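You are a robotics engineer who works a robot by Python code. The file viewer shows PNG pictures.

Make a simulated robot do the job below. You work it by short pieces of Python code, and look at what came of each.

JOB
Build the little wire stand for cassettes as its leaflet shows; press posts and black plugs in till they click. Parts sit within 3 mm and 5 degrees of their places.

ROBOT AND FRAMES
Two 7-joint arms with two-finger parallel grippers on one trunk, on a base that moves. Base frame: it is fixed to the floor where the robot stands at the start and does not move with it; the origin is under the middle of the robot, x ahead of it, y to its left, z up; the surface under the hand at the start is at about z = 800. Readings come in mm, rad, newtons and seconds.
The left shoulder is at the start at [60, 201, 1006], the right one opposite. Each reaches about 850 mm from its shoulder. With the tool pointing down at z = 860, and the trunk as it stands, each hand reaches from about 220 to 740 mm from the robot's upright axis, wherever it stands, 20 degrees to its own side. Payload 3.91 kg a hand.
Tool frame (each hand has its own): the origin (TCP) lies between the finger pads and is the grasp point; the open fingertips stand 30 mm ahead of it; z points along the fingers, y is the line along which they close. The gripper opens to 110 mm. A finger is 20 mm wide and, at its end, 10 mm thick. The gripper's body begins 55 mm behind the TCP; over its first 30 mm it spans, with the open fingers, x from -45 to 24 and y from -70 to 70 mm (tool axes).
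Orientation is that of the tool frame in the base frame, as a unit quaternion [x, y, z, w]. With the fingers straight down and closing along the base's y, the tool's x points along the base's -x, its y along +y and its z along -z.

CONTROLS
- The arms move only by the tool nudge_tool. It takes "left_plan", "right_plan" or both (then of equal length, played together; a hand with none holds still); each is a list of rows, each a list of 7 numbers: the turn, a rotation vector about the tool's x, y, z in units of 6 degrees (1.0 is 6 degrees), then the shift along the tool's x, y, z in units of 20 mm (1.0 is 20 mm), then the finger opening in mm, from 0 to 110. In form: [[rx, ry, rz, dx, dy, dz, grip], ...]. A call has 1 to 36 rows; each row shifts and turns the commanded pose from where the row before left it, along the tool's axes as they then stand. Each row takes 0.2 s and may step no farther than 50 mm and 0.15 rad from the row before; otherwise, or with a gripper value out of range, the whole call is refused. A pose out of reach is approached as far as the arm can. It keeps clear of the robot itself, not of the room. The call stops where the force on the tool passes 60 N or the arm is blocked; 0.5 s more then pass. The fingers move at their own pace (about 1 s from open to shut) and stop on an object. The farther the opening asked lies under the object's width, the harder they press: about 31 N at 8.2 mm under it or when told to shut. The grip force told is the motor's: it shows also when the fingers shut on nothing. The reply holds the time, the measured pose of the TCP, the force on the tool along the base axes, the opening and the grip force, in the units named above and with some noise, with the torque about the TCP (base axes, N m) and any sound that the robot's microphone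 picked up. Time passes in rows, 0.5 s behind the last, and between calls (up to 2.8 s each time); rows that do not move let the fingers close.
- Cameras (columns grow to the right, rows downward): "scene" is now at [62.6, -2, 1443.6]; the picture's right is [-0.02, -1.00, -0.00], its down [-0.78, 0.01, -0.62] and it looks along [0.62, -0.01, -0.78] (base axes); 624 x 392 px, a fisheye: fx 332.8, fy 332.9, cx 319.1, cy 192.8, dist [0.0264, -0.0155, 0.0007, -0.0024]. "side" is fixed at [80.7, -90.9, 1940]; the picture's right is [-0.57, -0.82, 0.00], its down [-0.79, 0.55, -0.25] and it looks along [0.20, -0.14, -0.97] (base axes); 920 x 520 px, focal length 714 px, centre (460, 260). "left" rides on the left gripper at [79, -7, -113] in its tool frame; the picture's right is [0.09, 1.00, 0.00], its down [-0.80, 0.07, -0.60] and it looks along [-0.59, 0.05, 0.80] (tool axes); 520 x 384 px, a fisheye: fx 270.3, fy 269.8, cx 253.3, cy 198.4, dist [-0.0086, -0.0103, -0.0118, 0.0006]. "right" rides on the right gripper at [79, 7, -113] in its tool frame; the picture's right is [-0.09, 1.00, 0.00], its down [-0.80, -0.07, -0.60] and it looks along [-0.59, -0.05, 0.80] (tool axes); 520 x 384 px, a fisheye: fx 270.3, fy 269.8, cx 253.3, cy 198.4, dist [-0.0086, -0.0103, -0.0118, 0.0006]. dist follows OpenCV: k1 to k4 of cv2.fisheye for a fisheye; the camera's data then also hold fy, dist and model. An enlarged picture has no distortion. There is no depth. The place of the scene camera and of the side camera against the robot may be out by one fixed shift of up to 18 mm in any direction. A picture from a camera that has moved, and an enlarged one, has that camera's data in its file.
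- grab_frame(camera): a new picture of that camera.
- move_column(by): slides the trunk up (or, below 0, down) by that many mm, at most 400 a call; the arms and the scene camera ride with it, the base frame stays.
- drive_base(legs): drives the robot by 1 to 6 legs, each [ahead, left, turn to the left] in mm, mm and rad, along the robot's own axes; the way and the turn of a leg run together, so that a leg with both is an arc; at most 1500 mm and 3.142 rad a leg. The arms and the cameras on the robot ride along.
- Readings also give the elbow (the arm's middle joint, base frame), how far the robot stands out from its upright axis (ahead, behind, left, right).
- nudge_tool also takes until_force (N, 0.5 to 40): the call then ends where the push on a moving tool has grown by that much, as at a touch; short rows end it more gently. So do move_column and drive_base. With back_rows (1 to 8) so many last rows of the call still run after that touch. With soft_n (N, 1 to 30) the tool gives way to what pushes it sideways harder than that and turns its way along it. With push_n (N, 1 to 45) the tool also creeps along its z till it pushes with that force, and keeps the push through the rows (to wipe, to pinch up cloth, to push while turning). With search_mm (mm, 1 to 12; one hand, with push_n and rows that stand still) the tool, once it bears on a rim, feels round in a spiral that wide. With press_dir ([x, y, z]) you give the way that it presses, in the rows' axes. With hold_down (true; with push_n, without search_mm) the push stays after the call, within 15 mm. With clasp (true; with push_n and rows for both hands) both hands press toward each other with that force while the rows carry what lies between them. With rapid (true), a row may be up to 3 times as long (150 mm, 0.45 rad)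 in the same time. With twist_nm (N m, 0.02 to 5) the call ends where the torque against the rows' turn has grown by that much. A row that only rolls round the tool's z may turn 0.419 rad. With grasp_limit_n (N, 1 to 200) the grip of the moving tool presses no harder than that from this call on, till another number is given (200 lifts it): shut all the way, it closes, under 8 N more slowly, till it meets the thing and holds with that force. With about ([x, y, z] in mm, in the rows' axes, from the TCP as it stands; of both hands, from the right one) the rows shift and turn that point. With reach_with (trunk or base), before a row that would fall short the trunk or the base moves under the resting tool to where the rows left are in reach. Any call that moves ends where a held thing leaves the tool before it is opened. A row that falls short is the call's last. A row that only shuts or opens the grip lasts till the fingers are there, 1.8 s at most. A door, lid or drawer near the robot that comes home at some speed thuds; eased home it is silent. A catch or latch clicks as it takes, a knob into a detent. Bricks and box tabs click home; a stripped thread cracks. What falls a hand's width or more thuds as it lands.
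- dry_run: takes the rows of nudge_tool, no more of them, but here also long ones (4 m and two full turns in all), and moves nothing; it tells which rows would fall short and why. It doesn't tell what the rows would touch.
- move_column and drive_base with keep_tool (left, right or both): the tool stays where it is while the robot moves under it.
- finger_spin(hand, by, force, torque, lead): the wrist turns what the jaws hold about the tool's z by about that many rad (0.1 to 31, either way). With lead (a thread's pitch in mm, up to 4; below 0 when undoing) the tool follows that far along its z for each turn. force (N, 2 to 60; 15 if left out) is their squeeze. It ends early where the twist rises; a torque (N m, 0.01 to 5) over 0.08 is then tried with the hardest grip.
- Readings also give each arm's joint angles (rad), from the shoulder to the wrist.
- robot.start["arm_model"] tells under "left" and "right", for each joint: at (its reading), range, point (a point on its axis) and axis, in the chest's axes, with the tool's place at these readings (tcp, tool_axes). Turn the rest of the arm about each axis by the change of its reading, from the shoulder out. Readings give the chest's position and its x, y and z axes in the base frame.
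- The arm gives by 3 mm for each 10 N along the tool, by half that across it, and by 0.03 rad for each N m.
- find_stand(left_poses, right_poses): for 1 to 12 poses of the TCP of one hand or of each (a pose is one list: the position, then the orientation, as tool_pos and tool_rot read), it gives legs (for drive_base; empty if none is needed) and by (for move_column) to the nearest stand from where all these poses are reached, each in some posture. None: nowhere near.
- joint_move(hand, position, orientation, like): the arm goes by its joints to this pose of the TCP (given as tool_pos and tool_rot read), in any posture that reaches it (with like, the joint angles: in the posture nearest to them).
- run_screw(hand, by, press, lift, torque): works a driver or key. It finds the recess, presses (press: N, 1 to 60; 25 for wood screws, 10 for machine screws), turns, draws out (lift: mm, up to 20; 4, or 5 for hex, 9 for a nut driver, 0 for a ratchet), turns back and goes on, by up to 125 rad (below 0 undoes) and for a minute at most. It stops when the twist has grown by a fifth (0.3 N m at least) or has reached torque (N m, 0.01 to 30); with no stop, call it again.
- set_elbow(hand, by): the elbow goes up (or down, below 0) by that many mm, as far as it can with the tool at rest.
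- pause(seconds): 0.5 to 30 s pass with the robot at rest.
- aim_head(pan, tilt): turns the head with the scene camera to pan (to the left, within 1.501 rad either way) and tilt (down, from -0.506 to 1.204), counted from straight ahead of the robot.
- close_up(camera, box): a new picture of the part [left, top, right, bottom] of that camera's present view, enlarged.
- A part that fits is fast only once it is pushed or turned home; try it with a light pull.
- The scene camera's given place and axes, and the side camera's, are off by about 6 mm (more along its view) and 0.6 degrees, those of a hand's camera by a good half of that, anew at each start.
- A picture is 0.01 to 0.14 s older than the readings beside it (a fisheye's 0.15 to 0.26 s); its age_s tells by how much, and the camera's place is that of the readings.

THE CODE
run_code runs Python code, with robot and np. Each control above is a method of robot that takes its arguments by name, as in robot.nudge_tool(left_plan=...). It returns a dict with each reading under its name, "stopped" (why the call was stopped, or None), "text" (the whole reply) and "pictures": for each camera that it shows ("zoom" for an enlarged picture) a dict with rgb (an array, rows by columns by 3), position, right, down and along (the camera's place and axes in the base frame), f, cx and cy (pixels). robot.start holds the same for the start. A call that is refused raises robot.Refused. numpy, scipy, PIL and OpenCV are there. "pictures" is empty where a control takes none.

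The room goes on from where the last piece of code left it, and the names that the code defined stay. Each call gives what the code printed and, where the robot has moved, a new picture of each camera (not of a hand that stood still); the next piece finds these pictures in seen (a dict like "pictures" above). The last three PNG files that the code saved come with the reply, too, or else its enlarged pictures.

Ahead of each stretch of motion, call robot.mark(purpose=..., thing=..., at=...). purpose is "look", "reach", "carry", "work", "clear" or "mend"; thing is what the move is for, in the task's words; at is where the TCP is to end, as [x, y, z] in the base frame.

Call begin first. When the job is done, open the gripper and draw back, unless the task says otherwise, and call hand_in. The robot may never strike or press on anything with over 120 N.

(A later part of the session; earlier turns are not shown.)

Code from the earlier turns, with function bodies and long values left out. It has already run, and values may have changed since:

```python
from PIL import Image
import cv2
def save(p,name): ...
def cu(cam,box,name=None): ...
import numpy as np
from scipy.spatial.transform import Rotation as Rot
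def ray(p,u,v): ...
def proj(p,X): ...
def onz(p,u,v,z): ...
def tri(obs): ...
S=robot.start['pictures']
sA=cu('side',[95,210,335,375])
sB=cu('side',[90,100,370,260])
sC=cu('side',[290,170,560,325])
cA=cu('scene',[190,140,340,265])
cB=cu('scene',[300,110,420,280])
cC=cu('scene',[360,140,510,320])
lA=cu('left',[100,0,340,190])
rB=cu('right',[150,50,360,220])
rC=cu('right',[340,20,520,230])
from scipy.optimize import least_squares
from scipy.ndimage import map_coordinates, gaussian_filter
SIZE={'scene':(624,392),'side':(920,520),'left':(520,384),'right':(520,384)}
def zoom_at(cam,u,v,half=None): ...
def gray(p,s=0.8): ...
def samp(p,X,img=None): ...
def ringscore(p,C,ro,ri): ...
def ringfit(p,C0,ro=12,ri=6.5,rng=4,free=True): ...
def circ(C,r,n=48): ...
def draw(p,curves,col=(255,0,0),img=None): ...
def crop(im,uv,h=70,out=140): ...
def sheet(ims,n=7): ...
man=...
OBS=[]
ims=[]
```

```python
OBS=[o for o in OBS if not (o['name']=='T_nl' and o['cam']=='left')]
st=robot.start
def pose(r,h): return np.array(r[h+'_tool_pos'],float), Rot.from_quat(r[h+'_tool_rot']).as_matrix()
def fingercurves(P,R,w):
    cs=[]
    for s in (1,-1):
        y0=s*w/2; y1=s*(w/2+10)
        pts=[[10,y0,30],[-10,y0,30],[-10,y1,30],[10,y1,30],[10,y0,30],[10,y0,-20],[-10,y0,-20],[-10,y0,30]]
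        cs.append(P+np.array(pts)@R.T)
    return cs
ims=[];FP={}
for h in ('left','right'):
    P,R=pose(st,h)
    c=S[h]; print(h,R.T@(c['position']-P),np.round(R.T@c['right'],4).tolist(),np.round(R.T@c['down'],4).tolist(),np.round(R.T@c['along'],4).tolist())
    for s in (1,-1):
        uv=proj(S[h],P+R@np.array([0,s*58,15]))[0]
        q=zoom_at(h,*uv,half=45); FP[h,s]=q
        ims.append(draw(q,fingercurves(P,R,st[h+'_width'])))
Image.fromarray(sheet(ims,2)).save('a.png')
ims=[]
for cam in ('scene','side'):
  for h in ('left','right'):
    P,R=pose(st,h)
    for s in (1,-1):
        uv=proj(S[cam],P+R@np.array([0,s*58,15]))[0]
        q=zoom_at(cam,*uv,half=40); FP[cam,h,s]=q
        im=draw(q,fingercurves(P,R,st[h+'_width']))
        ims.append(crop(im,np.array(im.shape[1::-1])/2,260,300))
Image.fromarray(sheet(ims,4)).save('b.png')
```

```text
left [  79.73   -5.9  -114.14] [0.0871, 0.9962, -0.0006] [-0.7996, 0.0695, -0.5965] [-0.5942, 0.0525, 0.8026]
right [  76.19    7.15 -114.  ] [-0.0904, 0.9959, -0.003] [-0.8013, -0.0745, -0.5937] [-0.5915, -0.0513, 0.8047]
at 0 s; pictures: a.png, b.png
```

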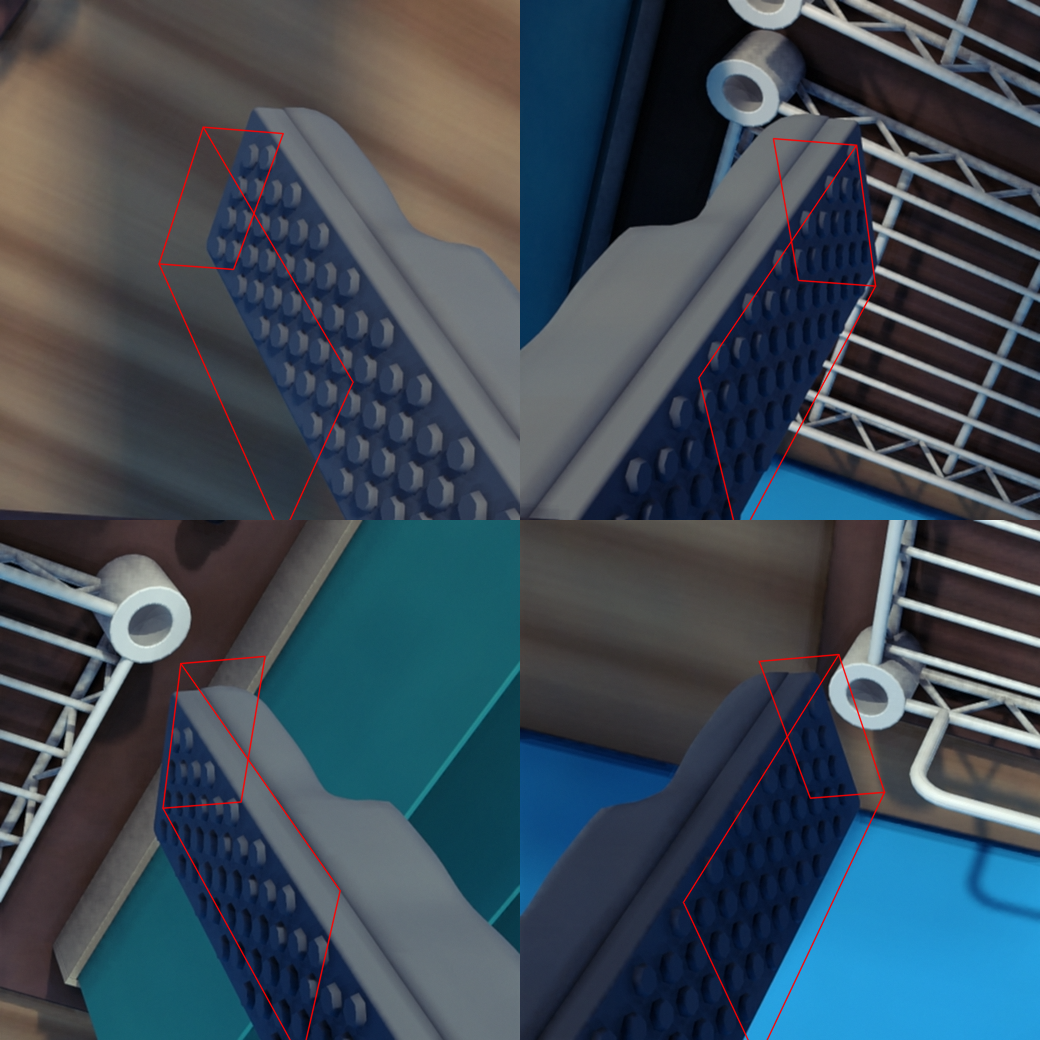

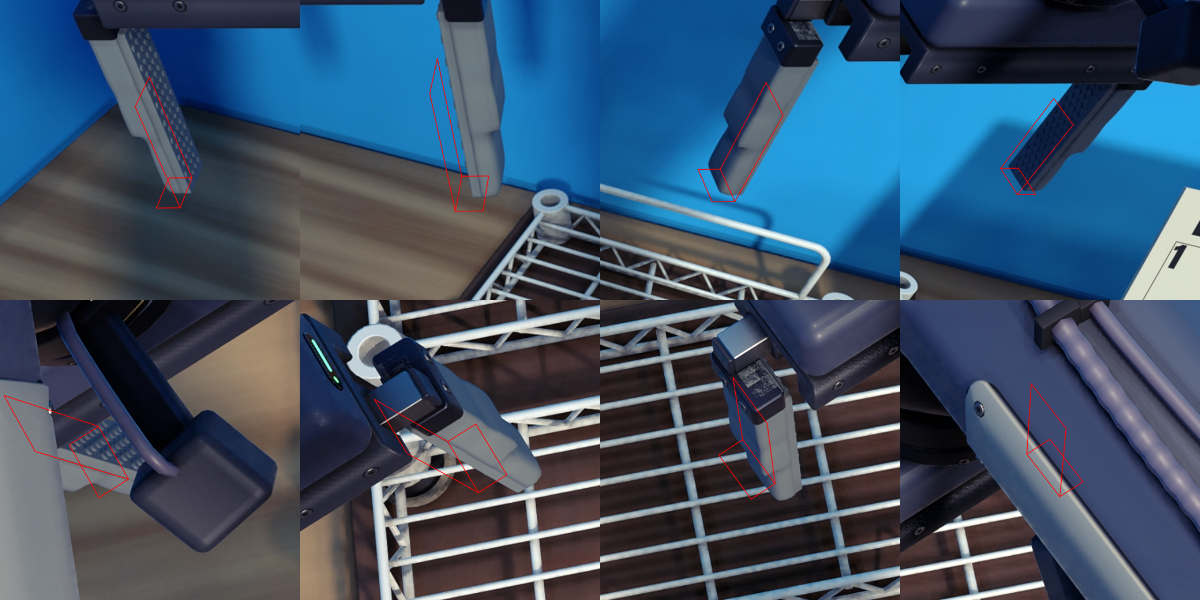

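```python
for i in range(3):
    r=robot.grab_frame(camera='right'); c=r['pictures']['right']
    print(r.keys() if i==0 else '', c['position'].tolist(), c['along'].tolist(), r.get('right_tool_pos'), r.get('right_tool_rot'))
r=robot.close_up(camera='right',box=[100,100,180,180]); print(r['text'], r.keys()); c=r['pictures']['zoom']; print(c['position'].tolist(), c['along'].tolist(),c['f'],c['cx'],c['cy'])
print(repr(st['right_tool_rot']),repr(st['right_tool_pos']), S['right']['dist'].tolist(),S['scene']['dist'].tolist())
ims=[np.asarray(FP['scene',h,s]['rgb']).astype(np.uint8)[212:512,162:462] for h in('left','right') for s in (1,-1)]
ims=[cv2.resize(np.clip(i*1.6,0,255).astype(np.uint8),None,fx=2,fy=2,interpolation=cv2.INTER_CUBIC) for i in ims]
Image.fromarray(sheet(ims,2)).save('a.png')
```

```text
dict_keys(['stopped', 'text', 'taken', 'pictures']) [343.1, -307.1, 1221.5] [0.5916, -0.0501, -0.8047] None None
 [343.1, -307.1, 1221.5] [0.5916, -0.0501, -0.8047] None None
 [343.1, -307.1, 1221.5] [0.5916, -0.0501, -0.8047] None None
4.80 times; it has an f, cx and cy of its own dict_keys(['stopped', 'text', '4.80 times; it has an f, cx and cy of its own', 'pictures'])
[343.1, -307.1, 1221.5] [0.5916, -0.0501, -0.8047] 1298.0 881.3 588.8
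[-0.001, 1.0, 0.0, 0.0] [419.3, -314.1, 1107.5] [-0.0086, -0.0103, -0.0118, 0.0006] [0.0264, -0.0155, 0.0007, -0.0024]
at 0 s; pictures: a.png
```

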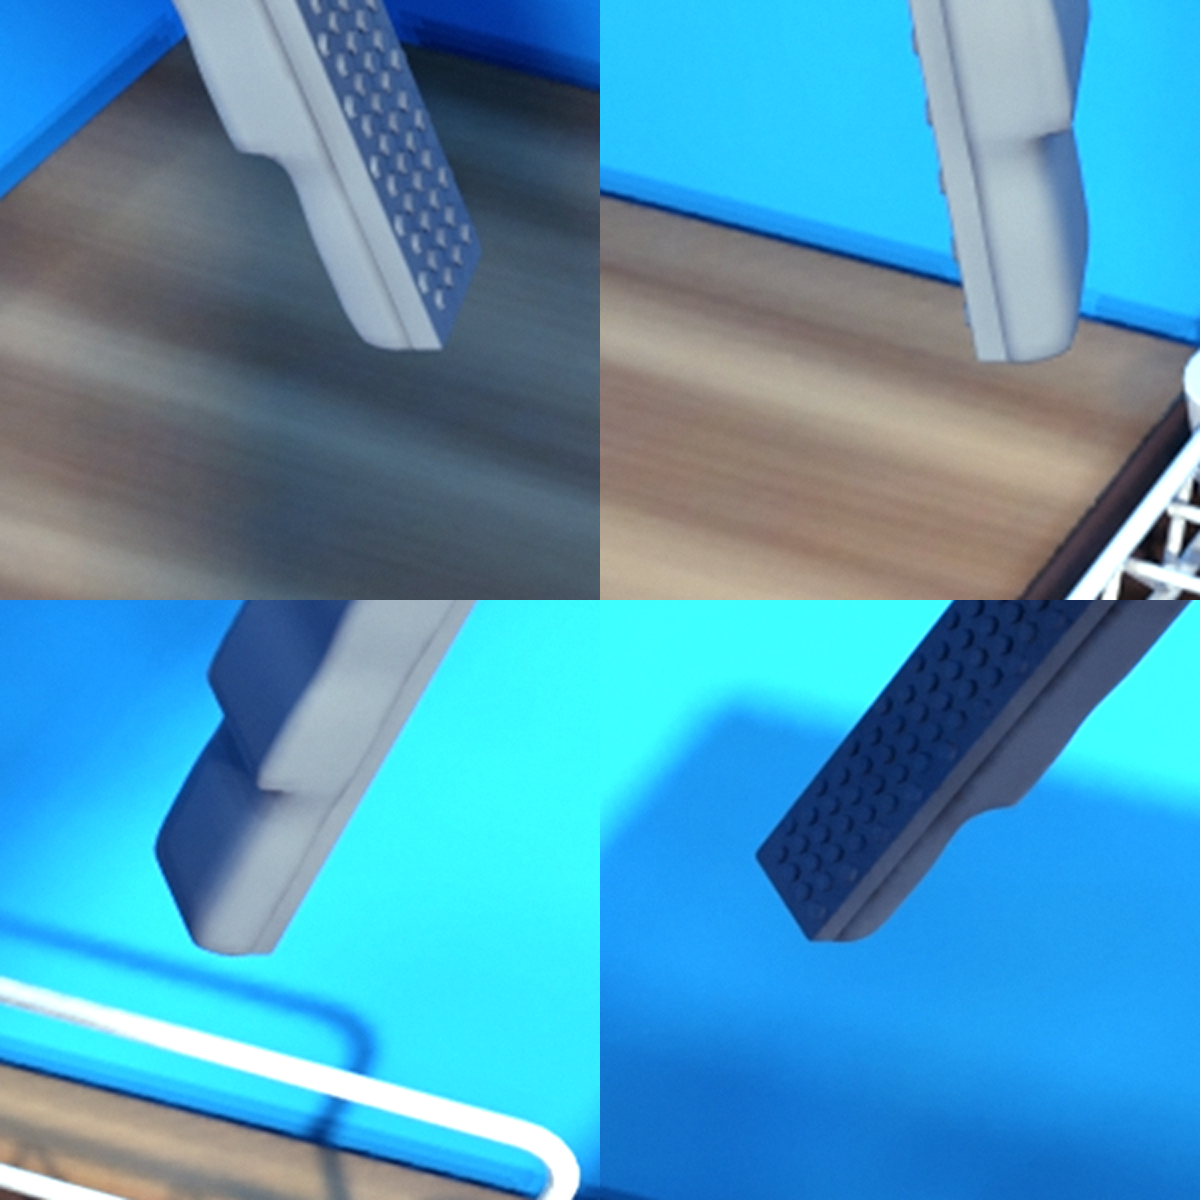

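```python
CAL={c:np.zeros(6) for c in ('scene','side','left','right')}
def axes(p): 
    A=np.stack([p['right'],p['down'],p['along']],1).astype(float); U,_,Vt=np.linalg.svd(A); return U@Vt
def fix(p,cam,cal=None):
    d=(cal or CAL)[cam]; raw=p.get('_raw',p)
    A=axes(raw); B=A@Rot.from_rotvec(d[3:]).as_matrix()
    q=dict(p); q['_raw']={k:raw[k] for k in ('position','right','down','along')}; q['cam']=cam
    q['position']=np.array(raw['position'],float)+A@d[:3]; q['right'],q['down'],q['along']=B.T
    return q
FO=[]  # finger obs: cam,p,P,R,w,s,xs,u,v
def addF(cam,p,r,h,s,xs,u,v):
    P,R=pose(r,h); FO.append((cam,p,P,R,r[h+'_width'],s,xs,u,v))
for h,s,xs,u,v in [('left',1,1,256,108),('left',1,-1,207,249),('left',-1,1,339,121),('left',-1,-1,355,268),('right',1,1,174,172),('right',1,-1,155,308),('right',-1,1,297,152),('right',-1,-1,340,286)]:
    addF(h,FP[h,s],st,h,s,xs,u,v)
for h,s,xs,u,v in [('left',1,1,441,349),('left',1,-1,481,252),('left',-1,1,977-600,360),('right',1,1,272,953-600),('right',-1,1,811-600,939-600),('right',-1,-1,756-600,855-600)]:
    addF('scene',FP['scene',h,s],st,h,s,xs,u/2+162-.25,v/2+212-.25)
SG={'nr':(-1,-1),'nl':(-1,1),'fr':(1,-1),'fl':(1,1)}
def collar(sh,k,W,L):
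    x,y,a,z=sh; su,sv=SG[k]
    return np.array([x+np.cos(a)*su*W/2-np.sin(a)*sv*L/2, y+np.sin(a)*su*W/2+np.cos(a)*sv*L/2, z])
CAMS=('scene','side','left','right')
def unpack(x):
    cal={c:x[6*i:6*i+6] for i,c in enumerate(CAMS)}
    sh={'B':x[24:28],'M':x[28:32],'T':np.r_[x[32:35],x[31]]}
    return cal,sh,x[35],x[36],x[37:40]
def rres(q,uv,X):
    o,d=ray(q,*uv); e=(X-o)-d*((X-o)@d); return e
def resid(x,det=False):
    cal,sh,W,L,fg=unpack(x); r=[]
    for o in OBS:
        X=collar(sh[o['name'][0]],o['name'][2:],W,L)
        e=rres(fix(o['p'],o['cam'],cal),o['uv'],X); r+=list(e/o.get('sig',0.15))
        if det: print(o['name'],o['cam'],e)
    for cam,p,P,R,w,s,xs,u,v in FO:
        X=P+R@np.array([xs*fg[0],s*(w/2+fg[1]),fg[2]])
        e=rres(fix(p,cam,cal),(u,v),X); r+=list(e/0.3)
        if det: print('F',cam,s,xs,e)
    for c in CAMS:
        sp,sr=(10,.008) if c in('scene','side') else (2.5,.005)
        r+=list(cal[c][:3]/sp)+list(cal[c][3:]/sr)
    r+=[(fg[0]-10)/.5,(fg[1]-.5)/.5,(fg[2]-30)/.5]
    return np.array(r)
x0=np.r_[np.zeros(24),515,115,-.41,848,680,40,-.41,840,520,-330,-.41,140,240,10,.5,30]
sol=least_squares(resid,x0,x_scale='jac'); XS=sol.x
resid(XS,True)
cal,SH,W,L,FG=unpack(XS); CAL.update(cal)
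sd=np.sqrt(np.diag(np.linalg.inv(sol.jac.T@sol.jac)))
for c in CAMS: print(c,cal[c][:3],np.degrees(cal[c][3:]))
for k in SH: print(k,SH[k],np.degrees(SH[k][2]))
print(W,L,FG,sd[24:])
```

```text
B_nr side [-0.03 -0.04 -0.01]
B_nr scene [-0.04 -0.03 -0.03]
B_nr left [-0.03  0.07 -0.02]
B_nr right [0.15 0.11 0.13]
B_nl side [-0.01 -0.03 -0.01]
B_nl scene [-0.01  0.06  0.02]
B_nl left [0.05 0.06 0.03]
B_nl right [ 0.01 -0.06 -0.08]
B_fr side [ 0.03 -0.    0.01]
B_fr scene [-0.02 -0.06 -0.01]
B_fr left [ 0.04 -0.05  0.03]
B_fl scene [-0.01 -0.01 -0.01]
B_fl left [-0.07 -0.06 -0.05]
B_fl right [-0.06  0.04  0.01]
M_nr side [0.08 0.   0.03]
M_nr scene [-0.01 -0.05 -0.01]
M_nr left [0.04 0.01 0.01]
M_nl scene [ 0.01 -0.02  0.  ]
M_nl left [-0.02  0.01 -0.01]
M_nl right [-0.03  0.   -0.02]
M_fr side [-0.06  0.02 -0.03]
M_fr scene [-0.06  0.   -0.07]
M_fl side [0.01 0.02 0.01]
M_fl scene [0.05 0.01 0.06]
T_nl side [0.04 0.09 0.01]
T_nl scene [0.02 0.02 0.01]
T_nl right [-0.06 -0.05 -0.04]
T_nr scene [-0.01  0.07 -0.05]
T_nr right [-0.01 -0.01  0.  ]
T_nr side [-0.06 -0.04 -0.01]
T_fr scene [ 0.04 -0.03  0.06]
T_fr right [ 0.06 -0.01  0.04]
T_fl scene [-0.02 -0.05 -0.  ]
T_fl right [-0.02  0.03 -0.01]
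T_fl side [ 0.01 -0.02  0.01]
F left 1 1 [ 0.12 -0.08  0.02]
F left 1 -1 [-0.18 -0.01 -0.11]
F left -1 1 [ 0.22 -0.21  0.17]
F left -1 -1 [-0.15  0.09 -0.12]
F right 1 1 [-0.2  -0.13 -0.14]
F right 1 -1 [ 0.03 -0.03  0.01]
F right -1 1 [ 0.05 -0.11  0.07]
F right -1 -1 [-0.1   0.06 -0.09]
F scene 1 1 [-0.05  0.06 -0.02]
F scene 1 -1 [0.16 0.12 0.28]
F scene -1 1 [-0.06 -0.06 -0.09]
F scene 1 1 [-0.13  0.01 -0.13]
F scene -1 1 [ 0.01  0.11 -0.11]
F scene -1 -1 [0.33 0.16 0.16]
scene [-7.34  1.92 -1.03] [-0.27  0.29 -0.36]
side [-4.81  2.65 -3.39] [ 0.23 -0.32  0.03]
left [-3.66  1.49  6.52] [0.   0.14 0.04]
right [ 1.68 -2.27  0.35] [ 0.06  0.15 -0.55]
B [513.82 116.14  -0.41 849.45] -23.294930488559135
M [683.8   43.05  -0.41 837.36] -23.292397069061984
T [ 518.13 -326.99   -0.41  837.36] -23.32413891444349
139.97865999057282 240.00463037940486 [ 9.63  0.76 29.77] [0.51 0.25 0.   0.72 0.61 0.28 0.   0.73 0.43 0.25 0.   0.15 0.23 0.1  0.13 0.48]
at 0 s; pictures: none, as the robot has not moved
```

```python
YAW=SH['B'][2]; O=np.array([SH['B'][0],SH['B'][1],0.]); RT=Rot.from_euler('z',YAW).as_matrix()
def W_(p): return O+np.asarray(p,float)@RT.T     # table -> base
def T_(X): return (np.asarray(X,float)-O)@RT
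CUR={k:S[k] for k in S}
def zt(cam,pt,half=None):
    uv=proj(fix(CUR[cam],cam),W_(pt))[0]
    return fix(zoom_at(cam,*uv,half=half),cam)
def triT(obs):
    X,e=tri(obs); return T_(X),e
for k in 'MT': print(k,T_([SH[k][0],SH[k][1],SH[k][3]]))
sA,sB,sC=[fix(p,'side') for p in (sA,sB,sC)]; cA,cB,cC=[fix(p,'scene') for p in (cA,cB,cC)]; lA=fix(lA,'left'); rB,rC=[fix(p,'right') for p in (rB,rC)]
print('liner1 near top',triT([(cB,233,267),(sB,643,416),(lA,92,327)]))
print('liner2 near top',triT([(cB,294,289),(sB,722,403),(lA,40,302)]))
print('liner1 far top',triT([(cB,339,50),(sB,583,11)]))
print('liner2 far top',triT([(cB,393,64),(lA,27,493)]))
print('plug top',triT([(cB,208,462),(sC,98,381),(lA,149,223)]))
print('plug top',triT([(cB,278,486),(sC,191,362),(lA,96,193)]))
print('plug top',triT([(cB,254,549),(sC,206,452),(lA,105,134)]))
print('plug top',triT([(cB,332,441),(sC,217,270),(lA,65,232)]))
print('ring top',triT([(cB,181,528),(sC,114,474),(lA,163,168)]))
print('mat corner',triT([(cA,31,374),(sA,170,496)]))
def ortho(p,u0,u1,v0,v1,z,res=0.25,grid=10):
    us=np.arange(u1,u0,-res); vs=np.arange(v1,v0,-res)
    U,V=np.meshgrid(us,vs,indexing='ij'); X=W_(np.stack([U,V,np.full_like(U,z)],-1).reshape(-1,3))
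    uv=proj(p,X).reshape(U.shape+(2,)).astype(np.float32)
    im=cv2.remap(np.asarray(p['rgb']).astype(np.uint8),uv[...,0],uv[...,1],cv2.INTER_CUBIC)
    if grid:
        for u in np.arange(np.ceil(u0/grid)*grid,u1,grid):
            y=int(round((u1-u)/res)); cv2.line(im,(0,y),(8,y),(255,255,0),1); cv2.putText(im,'%d'%u,(9,y+3),0,0.3,(255,255,0),1)
        for v in np.arange(np.ceil(v0/grid)*grid,v1,grid):
            x=int(round((v1-v)/res)); cv2.line(im,(x,0),(x,8),(255,255,0),1); cv2.putText(im,'%d'%v,(x-10,18),0,0.3,(255,255,0),1)
    return im
Image.fromarray(ortho(sC,-100,100,-460,-130,816,0.3,20)).save('a.png')
Image.fromarray(ortho(cC,-100,100,-460,-130,816,0.3,20)).save('b.png')
```

```text
M [185.03   0.09 837.36]
T [ 179.2  -405.3   837.36]
liner1 near top (array([  37.38, -161.3 ,  935.22]), [0.5, 0.4, 0.3])
liner2 near top (array([  36.29, -197.97,  935.16]), [0.9, 0.6, 0.7])
liner1 far top (array([ 244.37, -161.  ,  933.57]), [0.3, 0.3])
liner2 far top (array([ 243.32, -197.98,  932.92]), [1.4, 1.4])
plug top (array([ -25.41, -174.66,  823.56]), [0.5, 0.6, 0.5])
plug top (array([ -25.7 , -219.84,  824.98]), [0.7, 0.8, 0.9])
plug top (array([ -70.  , -219.86,  823.93]), [0.8, 0.5, 1.0])
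plug top (array([  17.27, -240.1 ,  825.22]), [0.3, 0.2, 0.1])
ring top (array([ -70.24, -174.64,  817.65]), [0.3, 0.3, 0.4])
mat corner (array([-92.09, 152.49, 800.12]), [0.3, 0.3])
at 0 s; pictures: a.png, b.png
```

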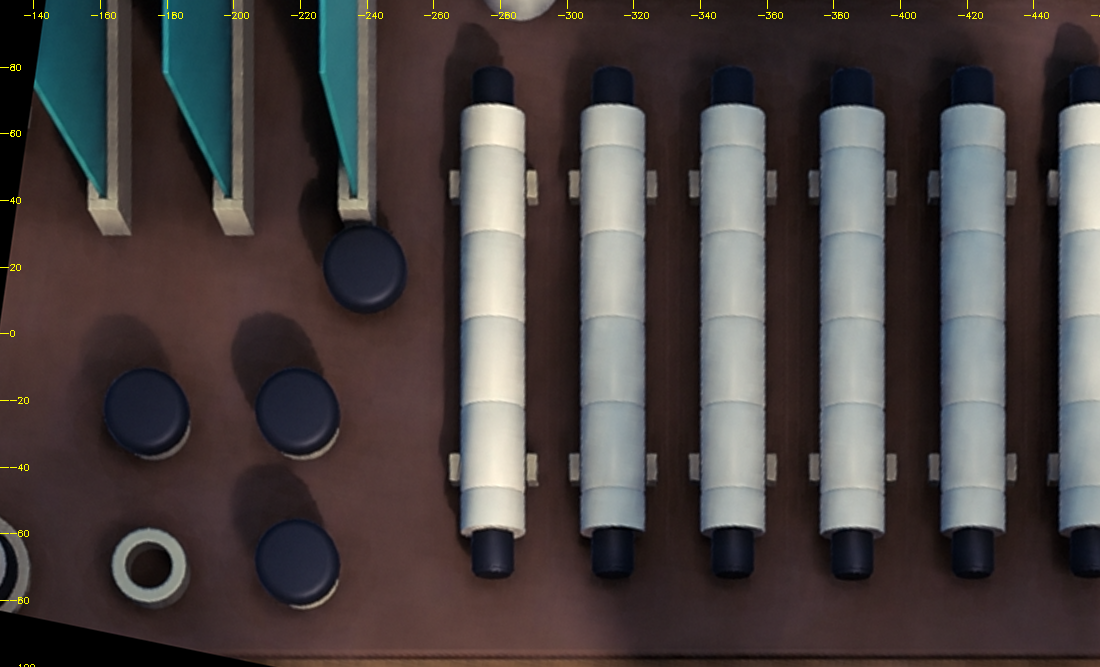

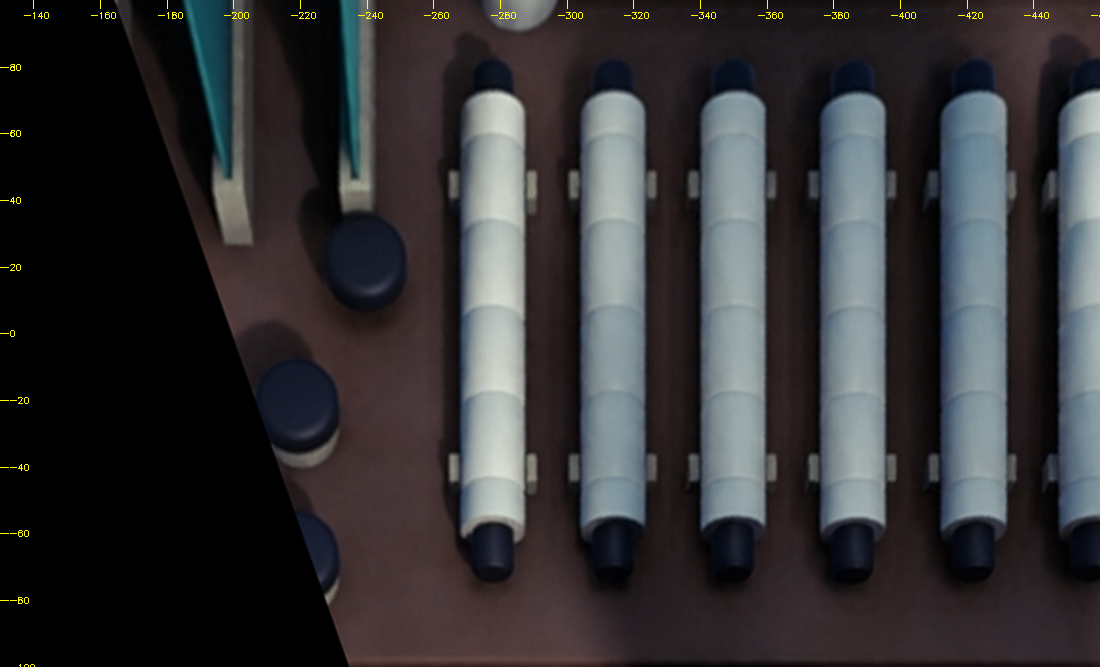

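```python
from scipy.optimize import minimize
def sil(p,A,B,r,n=25):
    # silhouette lines of a cylinder A-B (base frame); gives points and outward normals for both sides
    A=np.array(A,float);B=np.array(B,float); a=(B-A)/np.linalg.norm(B-A)
    w=np.array(p['position'])-A; w-=a*(w@a); D=np.linalg.norm(w); w/=D; s=np.cross(a,w)
    c=r/D; out=[]
    t=np.linspace(0,1,n)[:,None]
    for sg in (1,-1):
        nn=c*w+sg*np.sqrt(1-c*c)*s; out.append((A+t*(B-A)+r*nn,nn))
    return out
def cylscore(p,A,B,r,d=0.4,sign=1,n=25):
    sc=0
    for X,nn in sil(p,A,B,r,n):
        s=sign*(samp(p,X-nn*d)-samp(p,X+nn*d)); sc+=(np.sqrt(np.abs(s)+1e-6)*np.sign(s)).mean()
    return sc
def nm(f,x0,step):
    x0=np.array(x0,float); return minimize(f,x0,method='Nelder-Mead',options=dict(xatol=.005,fatol=1e-5,maxiter=3000,initial_simplex=x0+np.vstack([np.zeros(len(x0)),np.diag(np.ones(len(x0))*step)])))
POST=[]
for i in range(8):
    v=-278-36*i
    ps=[zt('side',[0,v,816],50),zt('scene',[0,v,816],45),zt('right',[0,v,816],55)]+([zt('left',[-20,v,816],45)] if i<2 else [])
    f=lambda x:-sum(cylscore(p,W_([-30,x[0],x[2]]),W_([35,x[1],x[2]]),x[3]) for p in ps)
    r=nm(f,[v,v,816,9.5],.6); POST.append(r.x); print(i,r.x,r.fun)
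# wires of the bottom shelf
ps=[zt('side',[0,0,840],60),zt('scene',[0,0,840],45),zt('left',[0,0,840],65)]
for nme,mk in [('long',lambda a,z:([a,-50,z],[a,50,z])),('cross',lambda a,z:([-40,a,z],[40,a,z]))]:
    aa=np.arange(-76,76,.4); zz=np.arange(812,852,.5); 
    M=np.array([[min(cylscore(p,*map(W_,mk(a,z)),1.6,n=12) for p in ps) for a in aa] for z in zz])
    from scipy.ndimage import maximum_filter
    for i,j in zip(*np.where((M==maximum_filter(M,(15,9)))&(M>4))):
        r=nm(lambda x:-sum(cylscore(p,*map(W_,mk(x[0],x[1])),x[2]) for p in ps),[aa[j],zz[i],1.6],.3)
        print(nme,r.x,round(-r.fun,1))
```

```text
0 [-277.79 -277.82  816.79    9.45] -59.67960343538303
1 [-313.76 -313.81  816.97    9.49] -55.220191985364124
2 [-349.83 -349.83  816.99    9.53] -48.17292291081367
3 [-385.57 -385.6   817.37    9.5 ] -47.556090290621995
4 [-421.75 -421.78  817.5     9.5 ] -45.07015252077129
5 [-457.18 -457.2   817.23    9.54] -51.910268202808744
6 [-494.35 -494.34  816.97    9.52] -53.13697080774696
7 [-529.41 -529.42  816.87    9.5 ] -51.92578329269905
long [ 72.13 816.59   1.26] 35.2
long [-71.16 825.09   1.01] 40.0
long [ 67.44 829.52   1.35] 27.1
long [ 54.29 841.61   1.33] 52.4
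long [ 17.98 842.41   1.39] 58.4
long [ 35.98 842.39   1.38] 57.1
long [-54.03 842.5    1.39] 61.6
long [-35.95 842.29   1.4 ] 61.5
long [-18.11 842.68   1.38] 60.9
long [ -0.07 842.52   1.39] 59.5
long [ 70.21 847.     2.09] 51.2
long [-69.7  846.91   2.09] 51.7
cross [-59.96 839.13   1.95] 42.6
cross [ -0.24 839.78   1.86] 45.1
cross [ 59.7  839.83   1.86] 44.7
at 0 s; pictures: 114_zoom.png, 115_zoom.png, 116_zoom.png
```

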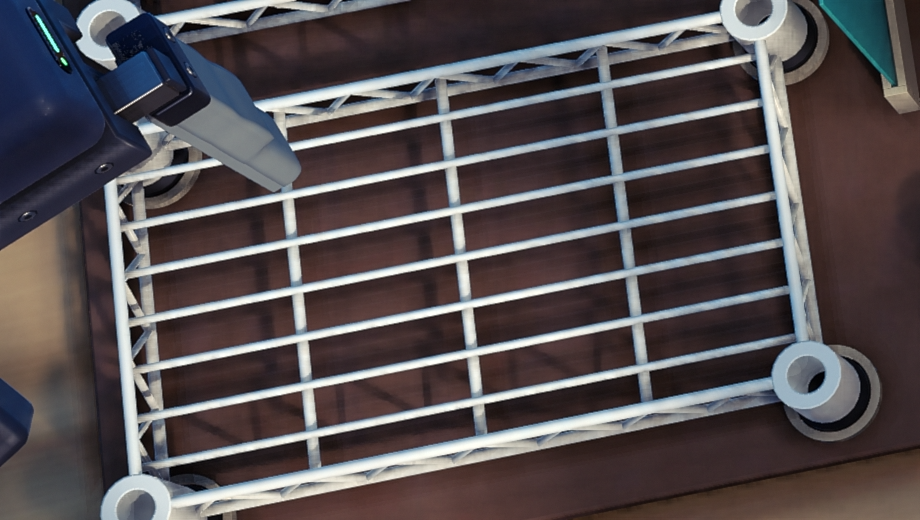

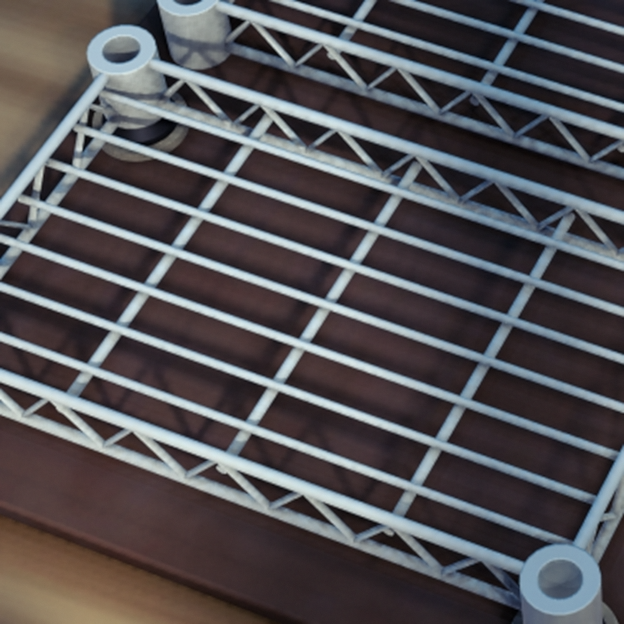

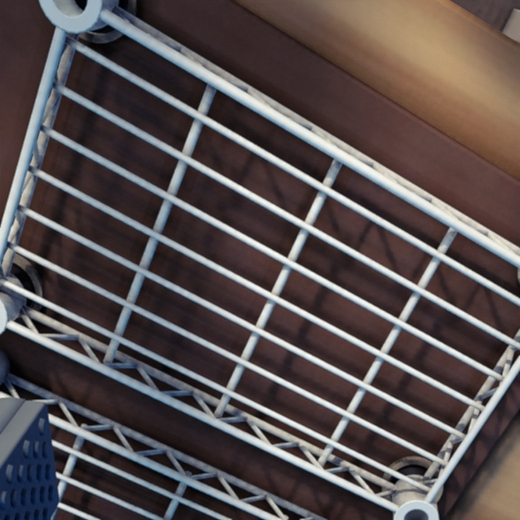

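```python
L1=zt('scene',[37,-198,880],45); L2=zt('side',[37,-198,880],45); L3=zt('left',[37,-198,880],45)
L4=zt('scene',[244,-198,880],45); L5=zt('side',[244,-198,880],45); L6=zt('left',[244,-198,880],45)
def linerc(v,u0=37,u1=245,z0=805,z1=935): return W_([[u0,v,z0],[u0,v,z1],[u1,v,z1],[u1,v,z0],[u0,v,z0]])
cs=[linerc(v) for v in (-161,-198,-235)]
Image.fromarray(np.hstack([draw(L1,cs),draw(L4,cs)])).save('a.png')
Image.fromarray(np.vstack([draw(L2,cs),draw(L5,cs)])).save('b.png')
Image.fromarray(np.hstack([draw(L3,cs),draw(L6,cs)])).save('c.png')
```

```text
at 0 s; pictures: a.png, b.png, c.png
```

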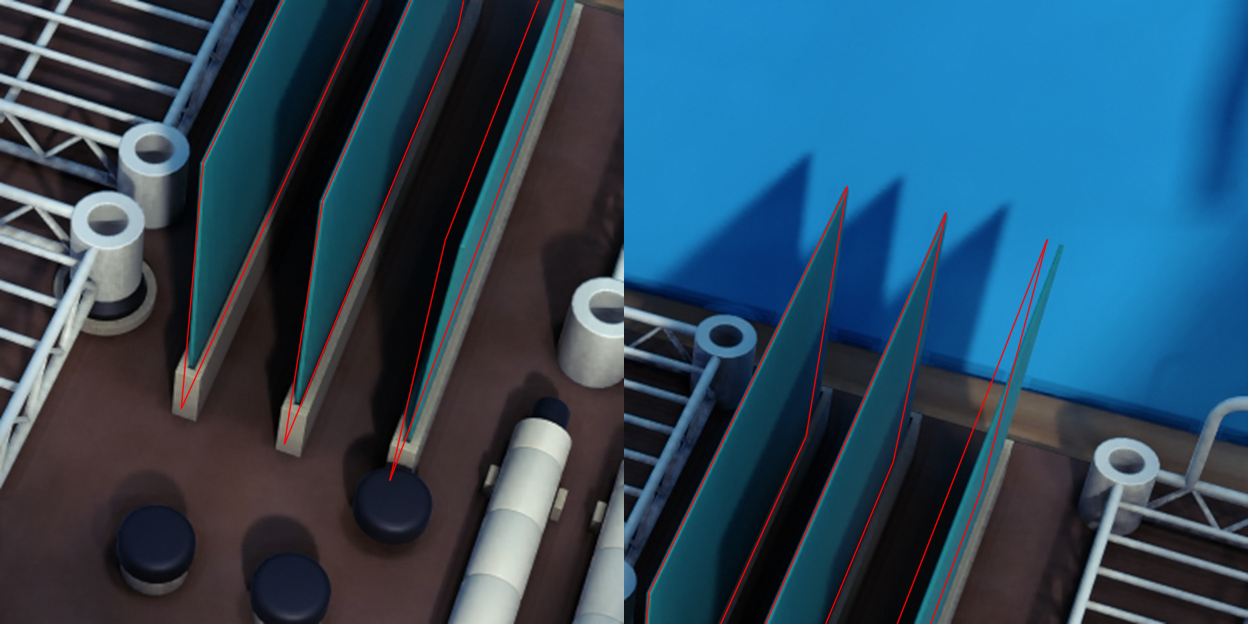

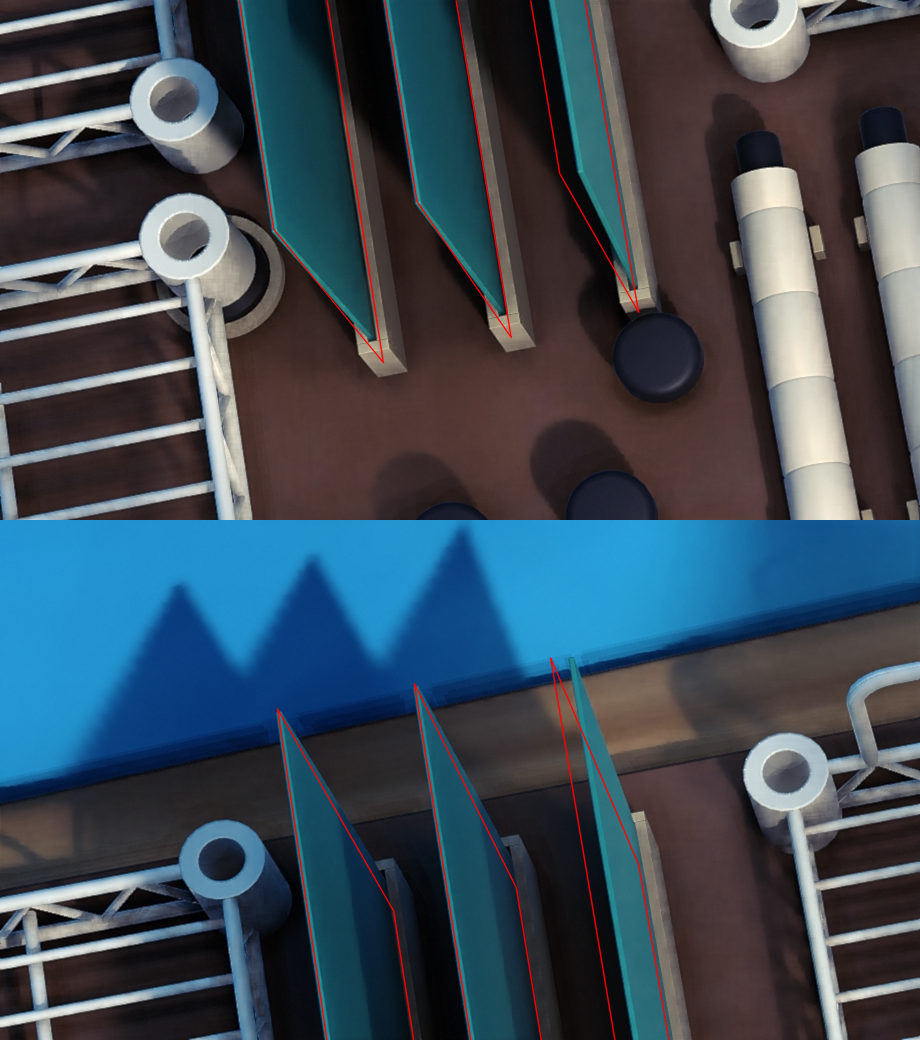

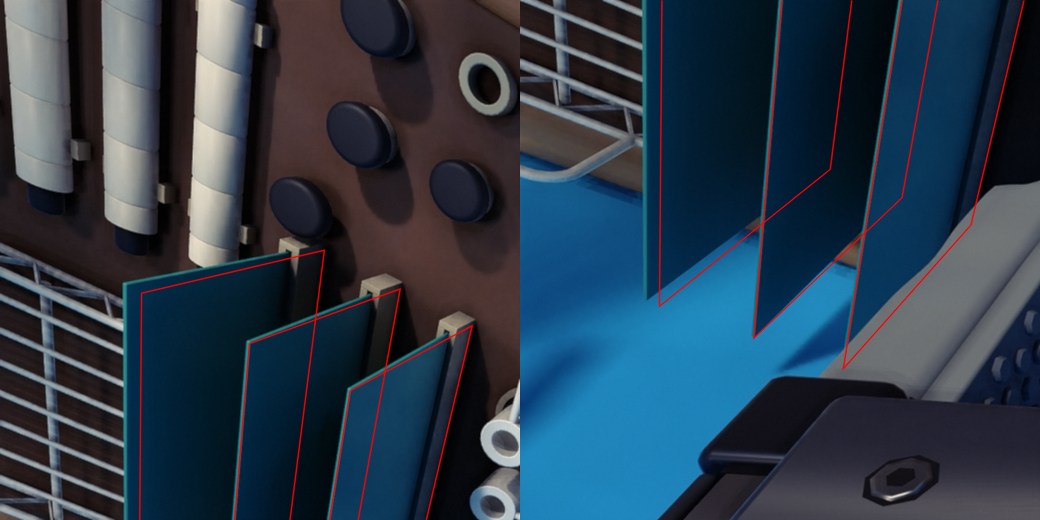

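```python
print('L1',triT([(L1,204,164),(L2,275,231),(L3,349,389)]),triT([(L4,223,187),(L5,279,189),(L6,325,368)]))
print('L2',triT([(L1,322,202),(L2,417,203),(L3,247,341)]),triT([(L4,322,213),(L5,415,164),(L6,234,338)]))
print('L3',triT([(L1,463,247),(L2,581,173),(L3,125,282)]),triT([(L4,437,245),(L5,572,137),(L6,127,299)]))
print('slot',triT([(L1,192,368),(L2,373,341),(L3,447,331)]),triT([(L1,299,403),(L2,504,314),(L3,369,294)]),triT([(L1,407,440),(L2,635,288),(L3,288,252)]))
print('holder foot',triT([(L1,173,413),(L2,380,377),(L3,475,320)]),triT([(L1,276,450),(L2,507,352),(L3,402,283)]))
print('wall foot',T_(onz(L5,100,262,800)),T_(onz(L5,800,108,800)),T_(onz(L4,300,355,800)))
ps=[zt('scene',[249,-405,870],50),zt('right',[249,-405,870],60)]
r=nm(lambda x:-sum(cylscore(p,W_([x[0],-440,x[1]]),W_([x[0],-370,x[1]]),x[2]) for p in ps),[249,872,2.3],1.5); print('rail',r.x,r.fun)
Image.fromarray(np.hstack([draw(p,[W_([[r.x[0],-490,r.x[1]],[r.x[0],-320,r.x[1]]])])[:520,:520] for p in ps])).save('a.png')
p=cu('side',[0,0,920,520],'b.png')
for k in ('left','right'):
    am=st['arm_model'][k]; print(np.diff(np.array(am['point']+[am['tcp']]),axis=0))
```

```text
L1 (array([  36.5 , -161.42,  935.09]), [0.2, 0.2, 0.1]) (array([ 245.89, -160.96,  933.56]), [0.2, 0.4, 0.3])
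L2 (array([  36.04, -198.24,  935.83]), [0.1, 0.1, 0.1]) (array([ 245.2 , -198.08,  934.49]), [0.1, 0.3, 0.3])
L3 (array([  35.99, -240.46,  935.07]), [0.4, 0.1, 0.3]) (array([ 244.75, -240.44,  933.92]), [0.3, 0.2, 0.1])
slot (array([  35.64, -163.76,  831.9 ]), [0.3, 0.4, 0.2]) (array([  36.21, -200.89,  832.12]), [0.2, 0.7, 0.6]) (array([  36.02, -237.87,  832.1 ]), [0.2, 0.5, 0.3])
holder foot (array([  32.7 , -159.65,  806.78]), [0.2, 0.5, 0.3]) (array([  32.6 , -196.59,  806.85]), [0.2, 0.4, 0.5])
wall foot [307.17 -79.11 800.  ] [ 314.79 -295.01  800.  ] [ 315.33 -192.18  800.  ]
rail [245.22 875.24   3.7 ] -4.079940273235691
[[  -0.2   55.2  151.2]
 [  33.    21.4   93.4]
 [  76.9   49.9  218.2]
 [  91.   -38.3   14.8]
 [ 193.5  -81.2   31.4]
 [   0.1    0.   -70. ]
 [   0.3    0.  -135. ]]
[[  -0.2  -55.2  151.2]
 [  13.7  -32.2   95.1]
 [  32.   -75.3  222.1]
 [  99.8   -1.5   -2.7]
 [ 212.1   -3.2   -5.6]
 [   0.1    0.   -70. ]
 [   0.3    0.  -135. ]]
at 0 s; pictures: a.png, b.png
```

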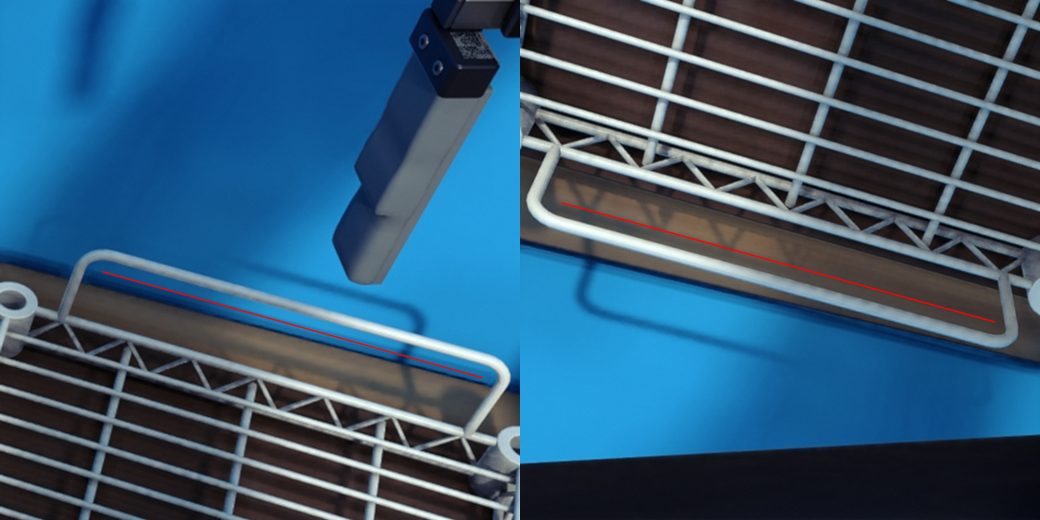

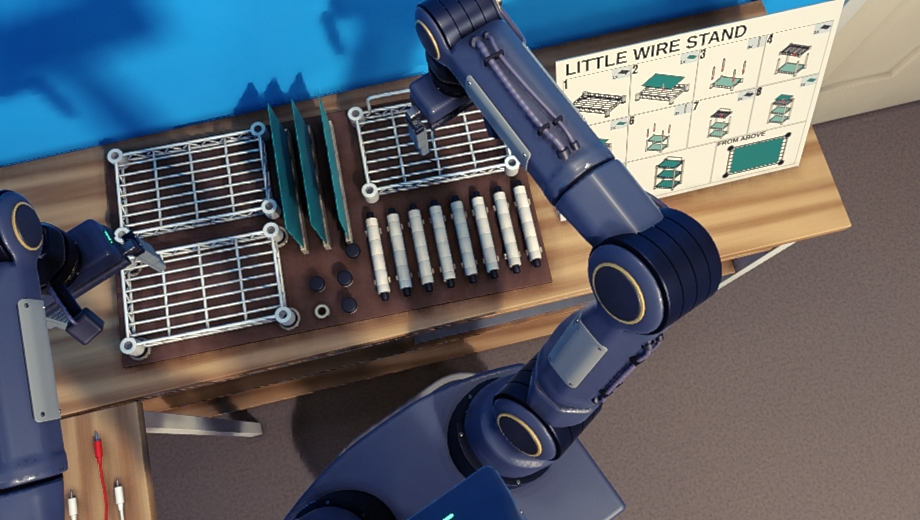

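```python
lf1=fix(cu('scene',[500,150,624,310]),'scene'); lf2=fix(cu('right',[0,0,180,190]),'right'); lf3=fix(cu('side',[550,0,850,220]),'side')
print('leaflet top left',triT([(lf1,238,86),(lf2,305,508),(lf3,119,145)]))
print('leaflet bottom left',triT([(lf1,36,438),(lf2,431,299)]))
print('leaflet back foot',triT([(lf1,30,251),(lf2,424,446)]))
sd_=fix(S['side'],'side')
print('bench edge',T_(onz(sd_,150,398,800)),T_(onz(sd_,560,298,800)),T_(onz(sd_,850,226,800)))
print('left table corner',T_(onz(sd_,142,402,800)),T_(onz(sd_,152,519,800)))
print('robot',T_([0,0,0]),T_([60,201,1006]),T_([60,-201,1006]))
def RotT(zdir,xdir):
    z=np.array(zdir,float); z/=np.linalg.norm(z); x=np.array(xdir,float); x-=z*(x@z); x/=np.linalg.norm(x)
    return RT@np.stack([x,np.cross(z,x),z],1)
def q_(R): return Rot.from_matrix(R).as_quat().tolist()
def rows_of(P,R,poses):
    rows=[]
    for Pn,Rn,g in poses:
        rv=Rot.from_matrix(R.T@Rn).as_rotvec(); d=R.T@(Pn-P)
        rows.append([*(np.degrees(rv)/6).tolist(),*(d/20).tolist(),float(g)]); P,R=Pn,Rn
    return rows
RDOWN=RotT([0,0,-1],[-1,0,0])
def Rliner(th,sx): th=np.radians(th); return RotT([np.cos(th),0,-np.sin(th)],[0,sx,0])
for h in ('left','right'):
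  for sx in (1,-1):
    P,R=pose(st,h)
    ps=[(W_([140.7,-161,1000]),RDOWN,20),(W_([140.7,-161,953]),RDOWN,20),(W_([140.7,-161,1080]),RDOWN,0),(W_([-70,0,990]),Rliner(25,sx),0),(W_([-75,0,888]),Rliner(18,sx),0),(W_([-85,0,890]),Rliner(48,sx),20)]
    r=robot.dry_run(**{h+'_plan':rows_of(P,R,ps)})
    print(h,sx,r['text'])
print(r.keys())
```

```text
leaflet top left (array([ 155.19, -582.25, 1061.68]), [0.5, 0.4, 0.5])
leaflet bottom left (array([   2.39, -583.1 ,  808.34]), [0.3, 0.3])
leaflet back foot (array([ 193.23, -577.85,  803.18]), [0.2, 0.2])
bench edge [-149.01  114.96  800.  ] [-122.65 -555.76  800.  ] [ -100.85 -1057.83   800.  ]
left table corner [-152.69  127.92  800.  ] [-330.14  128.79  800.  ]
robot [-426.   -309.87    0.  ] [-450.38 -101.53 1006.  ] [-291.41 -470.76 1006.  ]
left 1 left hand would fall short: row 3 (row 3: joint 4, 6 at its end (1 is at the shoulder); short by 13.0 mm and 0.0 rad; another posture of the arm reaches the last pose; with reach_with the robot looks for a place from which the rows are in reach)
left -1 left hand would fall short: row 3 (row 3: joint 4, 6 at its end (1 is at the shoulder); short by 13.0 mm and 0.0 rad; another posture of the arm reaches the last pose; with reach_with the robot looks for a place from which the rows are in reach)
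right 1 right hand would fall short: row 4, 5, 6 (row 4: the arm would meet the robot's body; short by 36.0 mm and 0.227 rad; another posture of the arm reaches the last pose; with reach_with the robot looks for a place from which the rows are in reach)
right -1 right hand would fall short: row 4, 5, 6 (row 4: the arm would meet the other arm; short by 189.0 mm and 1.257 rad; another posture of the arm reaches the last pose; with reach_with the robot looks for a place from which the rows are in reach)
dict_keys(['stopped', 'text', 'right hand would fall short', 'pictures'])
at 0 s; pictures: scene, side, 126_zoom.png, 127_zoom.png, 128_zoom.png
```

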